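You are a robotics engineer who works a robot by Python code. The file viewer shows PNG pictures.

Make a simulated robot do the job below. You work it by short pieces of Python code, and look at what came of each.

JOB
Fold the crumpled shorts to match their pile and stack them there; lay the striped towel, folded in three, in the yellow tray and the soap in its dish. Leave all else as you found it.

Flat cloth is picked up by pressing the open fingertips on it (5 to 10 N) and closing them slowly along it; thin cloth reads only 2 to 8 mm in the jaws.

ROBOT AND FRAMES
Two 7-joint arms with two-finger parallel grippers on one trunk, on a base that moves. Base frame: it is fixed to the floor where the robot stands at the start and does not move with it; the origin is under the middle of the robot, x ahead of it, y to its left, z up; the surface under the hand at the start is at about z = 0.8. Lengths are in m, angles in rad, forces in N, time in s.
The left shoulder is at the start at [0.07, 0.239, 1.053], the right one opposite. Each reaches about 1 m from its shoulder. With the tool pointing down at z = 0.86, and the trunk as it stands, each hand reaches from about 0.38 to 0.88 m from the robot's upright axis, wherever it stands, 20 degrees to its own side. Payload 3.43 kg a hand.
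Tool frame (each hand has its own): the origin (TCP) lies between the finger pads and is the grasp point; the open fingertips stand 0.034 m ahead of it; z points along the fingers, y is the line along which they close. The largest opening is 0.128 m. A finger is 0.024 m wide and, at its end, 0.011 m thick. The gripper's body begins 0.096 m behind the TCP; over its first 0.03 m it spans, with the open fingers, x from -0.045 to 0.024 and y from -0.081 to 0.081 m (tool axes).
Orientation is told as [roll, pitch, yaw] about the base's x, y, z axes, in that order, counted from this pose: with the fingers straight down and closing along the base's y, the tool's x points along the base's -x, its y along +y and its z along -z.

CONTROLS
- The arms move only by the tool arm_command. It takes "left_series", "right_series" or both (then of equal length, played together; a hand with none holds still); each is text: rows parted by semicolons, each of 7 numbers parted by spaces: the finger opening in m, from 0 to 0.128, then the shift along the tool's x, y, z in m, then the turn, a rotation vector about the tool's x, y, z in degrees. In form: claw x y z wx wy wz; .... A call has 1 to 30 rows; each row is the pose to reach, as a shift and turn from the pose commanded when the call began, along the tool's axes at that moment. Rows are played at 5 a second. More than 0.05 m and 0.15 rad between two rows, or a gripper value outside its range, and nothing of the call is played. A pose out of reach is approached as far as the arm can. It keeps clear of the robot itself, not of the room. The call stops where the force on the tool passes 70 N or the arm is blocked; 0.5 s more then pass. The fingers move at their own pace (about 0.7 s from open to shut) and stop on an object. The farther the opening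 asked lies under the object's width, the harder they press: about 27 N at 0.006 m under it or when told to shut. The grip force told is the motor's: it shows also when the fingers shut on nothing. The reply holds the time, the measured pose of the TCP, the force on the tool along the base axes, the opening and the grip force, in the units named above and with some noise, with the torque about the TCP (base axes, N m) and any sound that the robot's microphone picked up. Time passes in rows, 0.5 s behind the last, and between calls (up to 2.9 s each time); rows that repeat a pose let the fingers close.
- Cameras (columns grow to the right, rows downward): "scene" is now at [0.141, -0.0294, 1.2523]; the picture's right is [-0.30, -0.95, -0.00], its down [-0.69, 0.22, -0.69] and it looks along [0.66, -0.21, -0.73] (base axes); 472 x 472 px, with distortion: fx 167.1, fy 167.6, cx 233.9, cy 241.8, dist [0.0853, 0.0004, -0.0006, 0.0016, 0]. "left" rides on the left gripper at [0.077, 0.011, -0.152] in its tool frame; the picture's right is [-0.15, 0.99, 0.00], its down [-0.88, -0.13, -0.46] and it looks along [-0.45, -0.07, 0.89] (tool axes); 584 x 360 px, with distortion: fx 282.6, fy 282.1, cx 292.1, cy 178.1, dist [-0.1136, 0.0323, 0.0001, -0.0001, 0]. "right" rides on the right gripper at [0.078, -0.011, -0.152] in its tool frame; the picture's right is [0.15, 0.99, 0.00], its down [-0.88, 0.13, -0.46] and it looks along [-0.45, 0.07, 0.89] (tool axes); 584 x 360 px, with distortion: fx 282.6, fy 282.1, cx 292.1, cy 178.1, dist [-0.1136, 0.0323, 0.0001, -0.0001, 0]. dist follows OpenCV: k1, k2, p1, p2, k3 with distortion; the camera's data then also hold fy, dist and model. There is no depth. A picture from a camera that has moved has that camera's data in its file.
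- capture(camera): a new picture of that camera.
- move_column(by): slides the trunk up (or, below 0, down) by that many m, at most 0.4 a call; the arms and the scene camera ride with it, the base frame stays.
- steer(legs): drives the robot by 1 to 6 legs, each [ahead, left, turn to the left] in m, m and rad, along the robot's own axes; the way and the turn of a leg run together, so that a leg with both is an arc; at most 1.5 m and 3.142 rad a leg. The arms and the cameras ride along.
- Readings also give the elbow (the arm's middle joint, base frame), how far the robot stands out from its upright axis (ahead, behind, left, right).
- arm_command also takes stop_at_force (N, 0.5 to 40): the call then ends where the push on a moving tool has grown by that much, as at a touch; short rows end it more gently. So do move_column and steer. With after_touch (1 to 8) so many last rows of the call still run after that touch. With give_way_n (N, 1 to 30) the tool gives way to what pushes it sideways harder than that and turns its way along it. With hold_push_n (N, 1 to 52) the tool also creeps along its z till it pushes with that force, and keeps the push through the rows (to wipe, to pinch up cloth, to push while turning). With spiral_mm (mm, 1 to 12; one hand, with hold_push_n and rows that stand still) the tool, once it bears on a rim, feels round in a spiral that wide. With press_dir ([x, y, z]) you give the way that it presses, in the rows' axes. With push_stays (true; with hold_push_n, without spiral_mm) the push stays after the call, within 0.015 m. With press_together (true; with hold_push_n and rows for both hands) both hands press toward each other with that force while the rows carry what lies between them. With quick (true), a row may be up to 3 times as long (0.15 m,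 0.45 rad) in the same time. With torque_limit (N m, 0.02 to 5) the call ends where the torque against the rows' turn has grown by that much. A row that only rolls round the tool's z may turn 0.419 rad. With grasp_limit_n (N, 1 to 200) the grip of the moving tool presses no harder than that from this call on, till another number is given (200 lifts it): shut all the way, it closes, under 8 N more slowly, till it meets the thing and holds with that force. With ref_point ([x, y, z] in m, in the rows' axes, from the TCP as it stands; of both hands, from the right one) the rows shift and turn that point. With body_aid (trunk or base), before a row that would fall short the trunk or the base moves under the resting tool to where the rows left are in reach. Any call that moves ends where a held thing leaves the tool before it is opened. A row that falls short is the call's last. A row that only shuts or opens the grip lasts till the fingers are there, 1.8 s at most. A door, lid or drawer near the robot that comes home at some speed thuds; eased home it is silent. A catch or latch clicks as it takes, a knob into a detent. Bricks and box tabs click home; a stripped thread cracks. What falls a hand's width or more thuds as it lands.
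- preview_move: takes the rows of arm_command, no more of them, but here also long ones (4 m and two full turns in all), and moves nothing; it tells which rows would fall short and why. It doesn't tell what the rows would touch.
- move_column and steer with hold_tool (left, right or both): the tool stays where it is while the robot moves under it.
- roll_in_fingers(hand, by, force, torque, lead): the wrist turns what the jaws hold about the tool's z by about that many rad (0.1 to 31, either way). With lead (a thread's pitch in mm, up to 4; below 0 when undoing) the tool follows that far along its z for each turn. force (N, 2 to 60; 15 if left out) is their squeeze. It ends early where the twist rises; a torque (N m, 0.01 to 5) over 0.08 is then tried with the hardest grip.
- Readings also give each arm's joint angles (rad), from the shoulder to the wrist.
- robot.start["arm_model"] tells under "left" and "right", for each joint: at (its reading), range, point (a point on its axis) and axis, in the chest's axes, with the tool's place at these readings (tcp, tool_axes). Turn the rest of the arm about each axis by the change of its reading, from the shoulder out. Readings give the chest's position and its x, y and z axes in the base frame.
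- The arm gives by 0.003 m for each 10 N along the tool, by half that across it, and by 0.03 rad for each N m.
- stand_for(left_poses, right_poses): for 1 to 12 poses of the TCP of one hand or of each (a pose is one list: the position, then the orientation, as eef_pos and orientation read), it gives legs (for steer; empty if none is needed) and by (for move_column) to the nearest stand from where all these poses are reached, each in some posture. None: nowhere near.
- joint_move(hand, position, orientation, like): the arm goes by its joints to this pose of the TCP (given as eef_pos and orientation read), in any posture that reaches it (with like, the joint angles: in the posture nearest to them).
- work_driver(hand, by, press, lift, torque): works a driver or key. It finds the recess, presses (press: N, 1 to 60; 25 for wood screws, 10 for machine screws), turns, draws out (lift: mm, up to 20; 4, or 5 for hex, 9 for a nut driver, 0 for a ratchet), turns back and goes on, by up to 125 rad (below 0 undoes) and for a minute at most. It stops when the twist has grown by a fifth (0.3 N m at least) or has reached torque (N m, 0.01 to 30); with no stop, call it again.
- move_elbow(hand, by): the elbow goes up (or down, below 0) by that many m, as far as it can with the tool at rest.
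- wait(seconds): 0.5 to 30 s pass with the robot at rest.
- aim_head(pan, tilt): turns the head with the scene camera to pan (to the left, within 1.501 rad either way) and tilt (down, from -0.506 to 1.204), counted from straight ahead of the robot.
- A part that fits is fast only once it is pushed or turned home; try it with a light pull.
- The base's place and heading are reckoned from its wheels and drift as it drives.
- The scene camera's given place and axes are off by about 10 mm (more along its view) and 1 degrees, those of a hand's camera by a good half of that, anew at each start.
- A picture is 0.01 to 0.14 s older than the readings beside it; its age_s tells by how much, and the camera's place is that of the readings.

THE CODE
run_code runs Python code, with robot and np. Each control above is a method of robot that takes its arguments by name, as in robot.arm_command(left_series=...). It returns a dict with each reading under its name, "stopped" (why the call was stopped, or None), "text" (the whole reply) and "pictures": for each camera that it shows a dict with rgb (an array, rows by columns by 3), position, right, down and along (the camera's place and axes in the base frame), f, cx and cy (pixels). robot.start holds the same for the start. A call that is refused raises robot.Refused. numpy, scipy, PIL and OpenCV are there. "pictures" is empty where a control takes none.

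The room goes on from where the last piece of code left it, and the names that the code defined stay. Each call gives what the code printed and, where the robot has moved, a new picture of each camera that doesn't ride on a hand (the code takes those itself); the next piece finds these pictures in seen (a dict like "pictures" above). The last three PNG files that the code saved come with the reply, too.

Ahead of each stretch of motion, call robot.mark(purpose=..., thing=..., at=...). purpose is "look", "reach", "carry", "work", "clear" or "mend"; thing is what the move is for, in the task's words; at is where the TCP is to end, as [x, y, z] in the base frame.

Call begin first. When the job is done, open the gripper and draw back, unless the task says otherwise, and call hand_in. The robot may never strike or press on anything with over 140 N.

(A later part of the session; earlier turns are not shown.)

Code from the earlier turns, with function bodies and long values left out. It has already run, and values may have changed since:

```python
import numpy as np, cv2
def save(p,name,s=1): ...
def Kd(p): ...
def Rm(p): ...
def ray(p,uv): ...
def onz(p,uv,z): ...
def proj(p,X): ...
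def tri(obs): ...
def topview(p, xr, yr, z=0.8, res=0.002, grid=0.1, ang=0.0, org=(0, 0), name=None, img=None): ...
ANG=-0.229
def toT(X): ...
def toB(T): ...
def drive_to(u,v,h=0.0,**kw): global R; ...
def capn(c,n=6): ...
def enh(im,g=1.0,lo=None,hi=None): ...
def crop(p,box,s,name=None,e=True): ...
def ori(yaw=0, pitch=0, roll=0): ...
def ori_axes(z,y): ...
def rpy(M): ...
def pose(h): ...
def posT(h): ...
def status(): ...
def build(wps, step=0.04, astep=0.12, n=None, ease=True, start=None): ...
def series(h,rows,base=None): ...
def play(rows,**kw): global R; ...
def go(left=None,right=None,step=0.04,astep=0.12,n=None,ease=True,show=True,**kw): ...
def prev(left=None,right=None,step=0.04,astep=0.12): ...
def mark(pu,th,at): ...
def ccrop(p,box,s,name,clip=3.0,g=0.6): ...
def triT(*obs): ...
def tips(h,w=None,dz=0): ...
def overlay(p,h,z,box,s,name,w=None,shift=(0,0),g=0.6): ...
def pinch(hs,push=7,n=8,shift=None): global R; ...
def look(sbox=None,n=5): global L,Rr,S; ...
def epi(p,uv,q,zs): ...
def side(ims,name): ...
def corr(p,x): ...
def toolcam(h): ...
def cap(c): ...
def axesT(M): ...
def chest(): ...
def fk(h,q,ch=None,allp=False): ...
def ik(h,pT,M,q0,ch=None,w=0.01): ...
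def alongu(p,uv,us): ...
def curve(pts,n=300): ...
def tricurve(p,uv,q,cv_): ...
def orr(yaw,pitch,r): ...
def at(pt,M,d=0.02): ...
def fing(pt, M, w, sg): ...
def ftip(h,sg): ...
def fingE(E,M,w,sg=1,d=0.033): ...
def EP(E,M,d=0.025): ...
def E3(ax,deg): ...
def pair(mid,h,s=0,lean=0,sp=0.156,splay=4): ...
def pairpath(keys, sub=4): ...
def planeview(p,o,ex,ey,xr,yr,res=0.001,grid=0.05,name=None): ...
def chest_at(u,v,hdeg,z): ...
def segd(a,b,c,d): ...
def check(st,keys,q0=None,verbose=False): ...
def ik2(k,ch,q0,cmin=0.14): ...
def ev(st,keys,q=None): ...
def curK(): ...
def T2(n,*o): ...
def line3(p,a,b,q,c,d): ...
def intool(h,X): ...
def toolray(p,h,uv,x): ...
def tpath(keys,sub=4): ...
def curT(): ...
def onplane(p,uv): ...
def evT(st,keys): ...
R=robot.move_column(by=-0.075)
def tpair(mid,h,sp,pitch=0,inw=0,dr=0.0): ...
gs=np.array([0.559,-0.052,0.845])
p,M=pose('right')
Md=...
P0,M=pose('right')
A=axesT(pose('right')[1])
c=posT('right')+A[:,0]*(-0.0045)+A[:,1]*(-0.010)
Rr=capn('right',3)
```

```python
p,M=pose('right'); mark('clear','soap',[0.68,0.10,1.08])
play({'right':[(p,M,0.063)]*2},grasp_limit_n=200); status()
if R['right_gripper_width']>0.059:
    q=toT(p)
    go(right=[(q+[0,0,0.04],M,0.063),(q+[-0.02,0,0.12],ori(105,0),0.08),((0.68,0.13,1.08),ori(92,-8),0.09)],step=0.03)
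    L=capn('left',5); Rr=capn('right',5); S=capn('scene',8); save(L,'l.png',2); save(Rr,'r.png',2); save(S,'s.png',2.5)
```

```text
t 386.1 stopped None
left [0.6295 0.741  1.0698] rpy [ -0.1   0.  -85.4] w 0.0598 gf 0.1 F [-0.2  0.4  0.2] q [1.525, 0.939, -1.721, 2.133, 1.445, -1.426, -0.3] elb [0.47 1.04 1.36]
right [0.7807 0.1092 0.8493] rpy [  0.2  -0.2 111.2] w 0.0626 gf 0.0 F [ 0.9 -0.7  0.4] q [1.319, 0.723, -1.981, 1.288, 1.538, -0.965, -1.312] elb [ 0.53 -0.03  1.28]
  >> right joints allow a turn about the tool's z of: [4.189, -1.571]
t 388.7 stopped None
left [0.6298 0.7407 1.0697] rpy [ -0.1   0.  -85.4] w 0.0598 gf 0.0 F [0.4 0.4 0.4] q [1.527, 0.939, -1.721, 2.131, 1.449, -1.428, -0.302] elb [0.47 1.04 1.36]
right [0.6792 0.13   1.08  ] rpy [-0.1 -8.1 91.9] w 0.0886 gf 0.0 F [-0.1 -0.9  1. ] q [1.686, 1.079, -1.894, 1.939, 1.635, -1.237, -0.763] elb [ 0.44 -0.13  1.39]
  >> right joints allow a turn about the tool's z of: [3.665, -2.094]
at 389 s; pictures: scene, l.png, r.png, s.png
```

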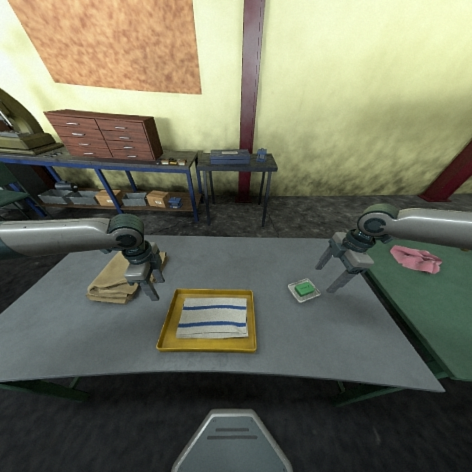

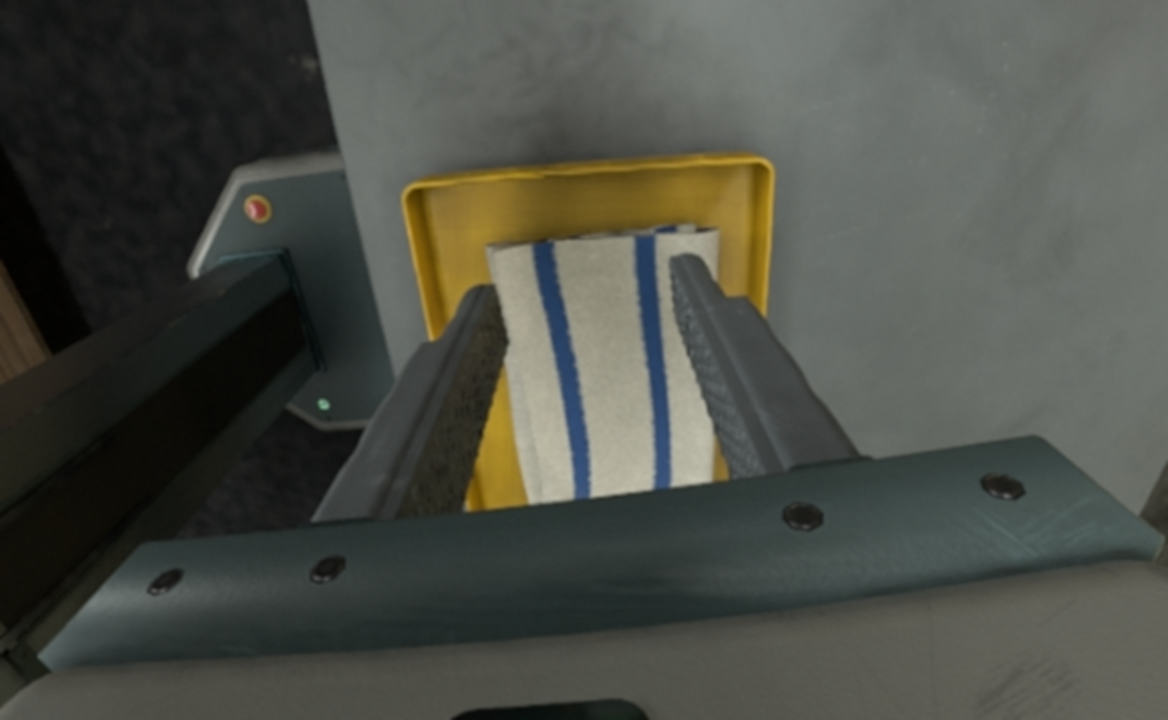

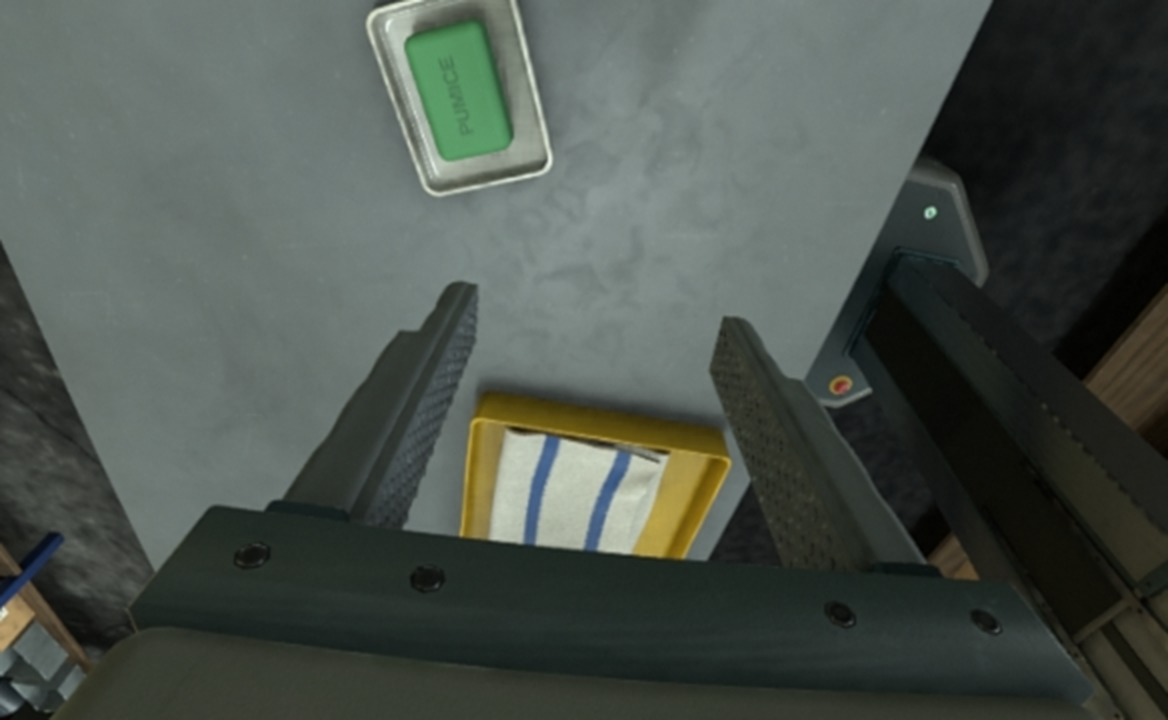

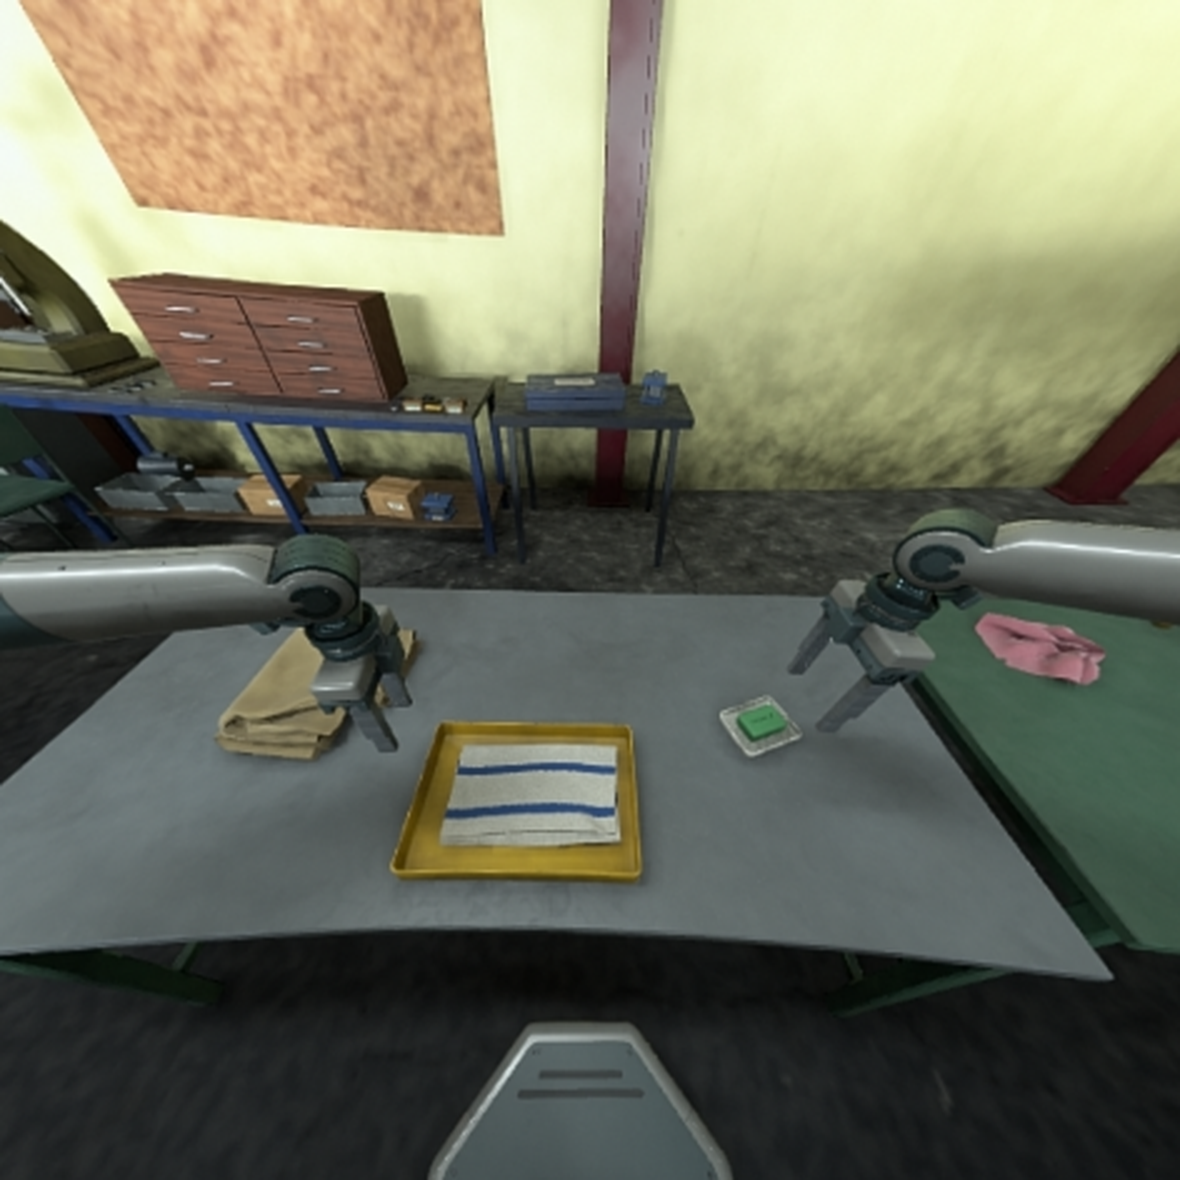

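```python
S=capn('scene',12)
topview(S,(0.42,1.08),(0.0,1.28),z=0.82,res=0.001,grid=0.1,ang=ANG,name='t1.png')
print('towel left end',toT(onz(L,np.array([[487,246],[497,247],[719,229]])/2,0.817)).round(3))
ccrop(Rr,(220,185,380,285),7,'r.png',g=0.9,clip=1.2)
```

```text
towel left end [[0.554 0.702 0.817]
 [0.562 0.701 0.817]
 [0.724 0.703 0.817]]
at 389 s; pictures: t1.png, r.png
```

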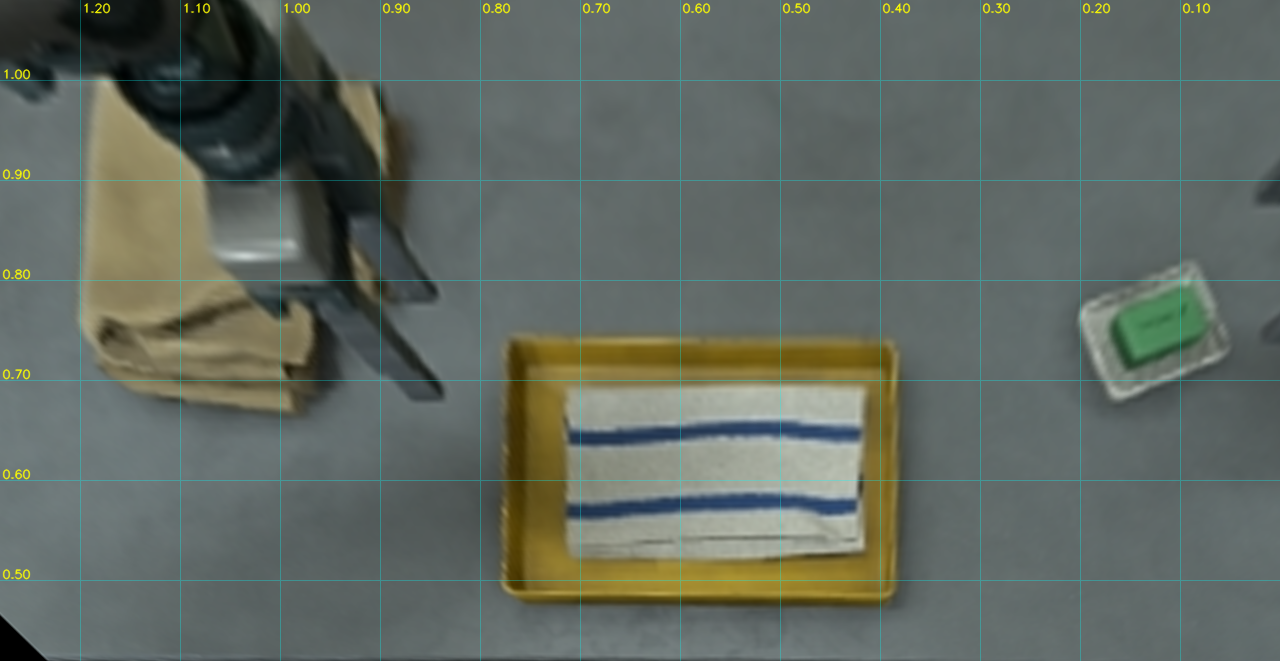

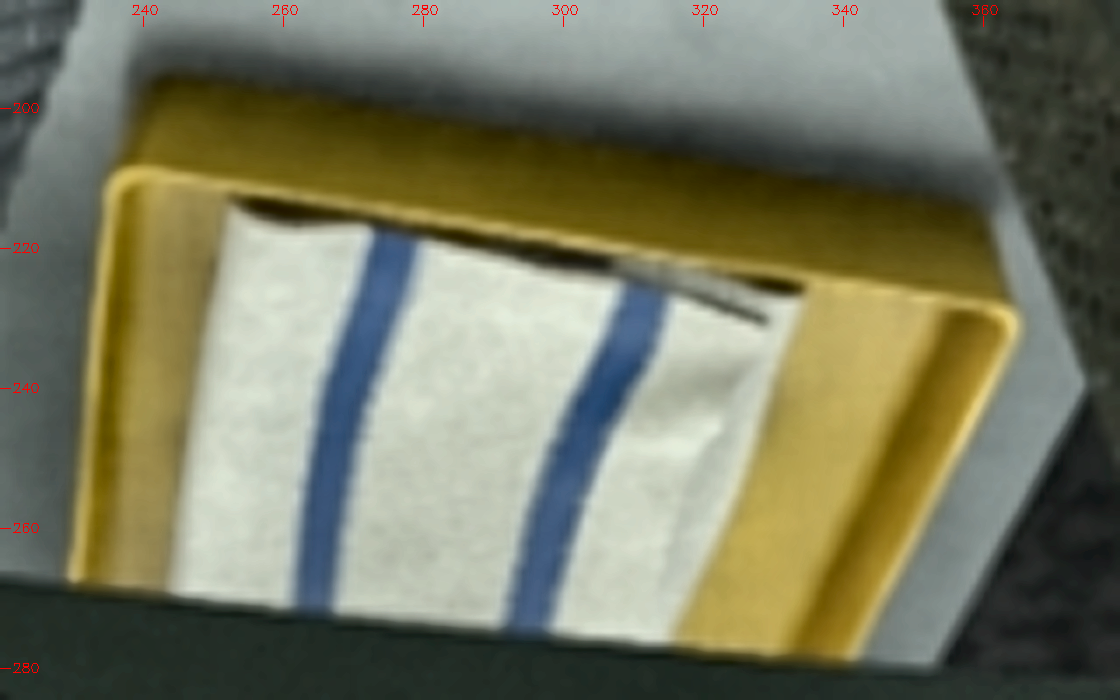

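Request:
hand_in()

```text
Handed in.
```

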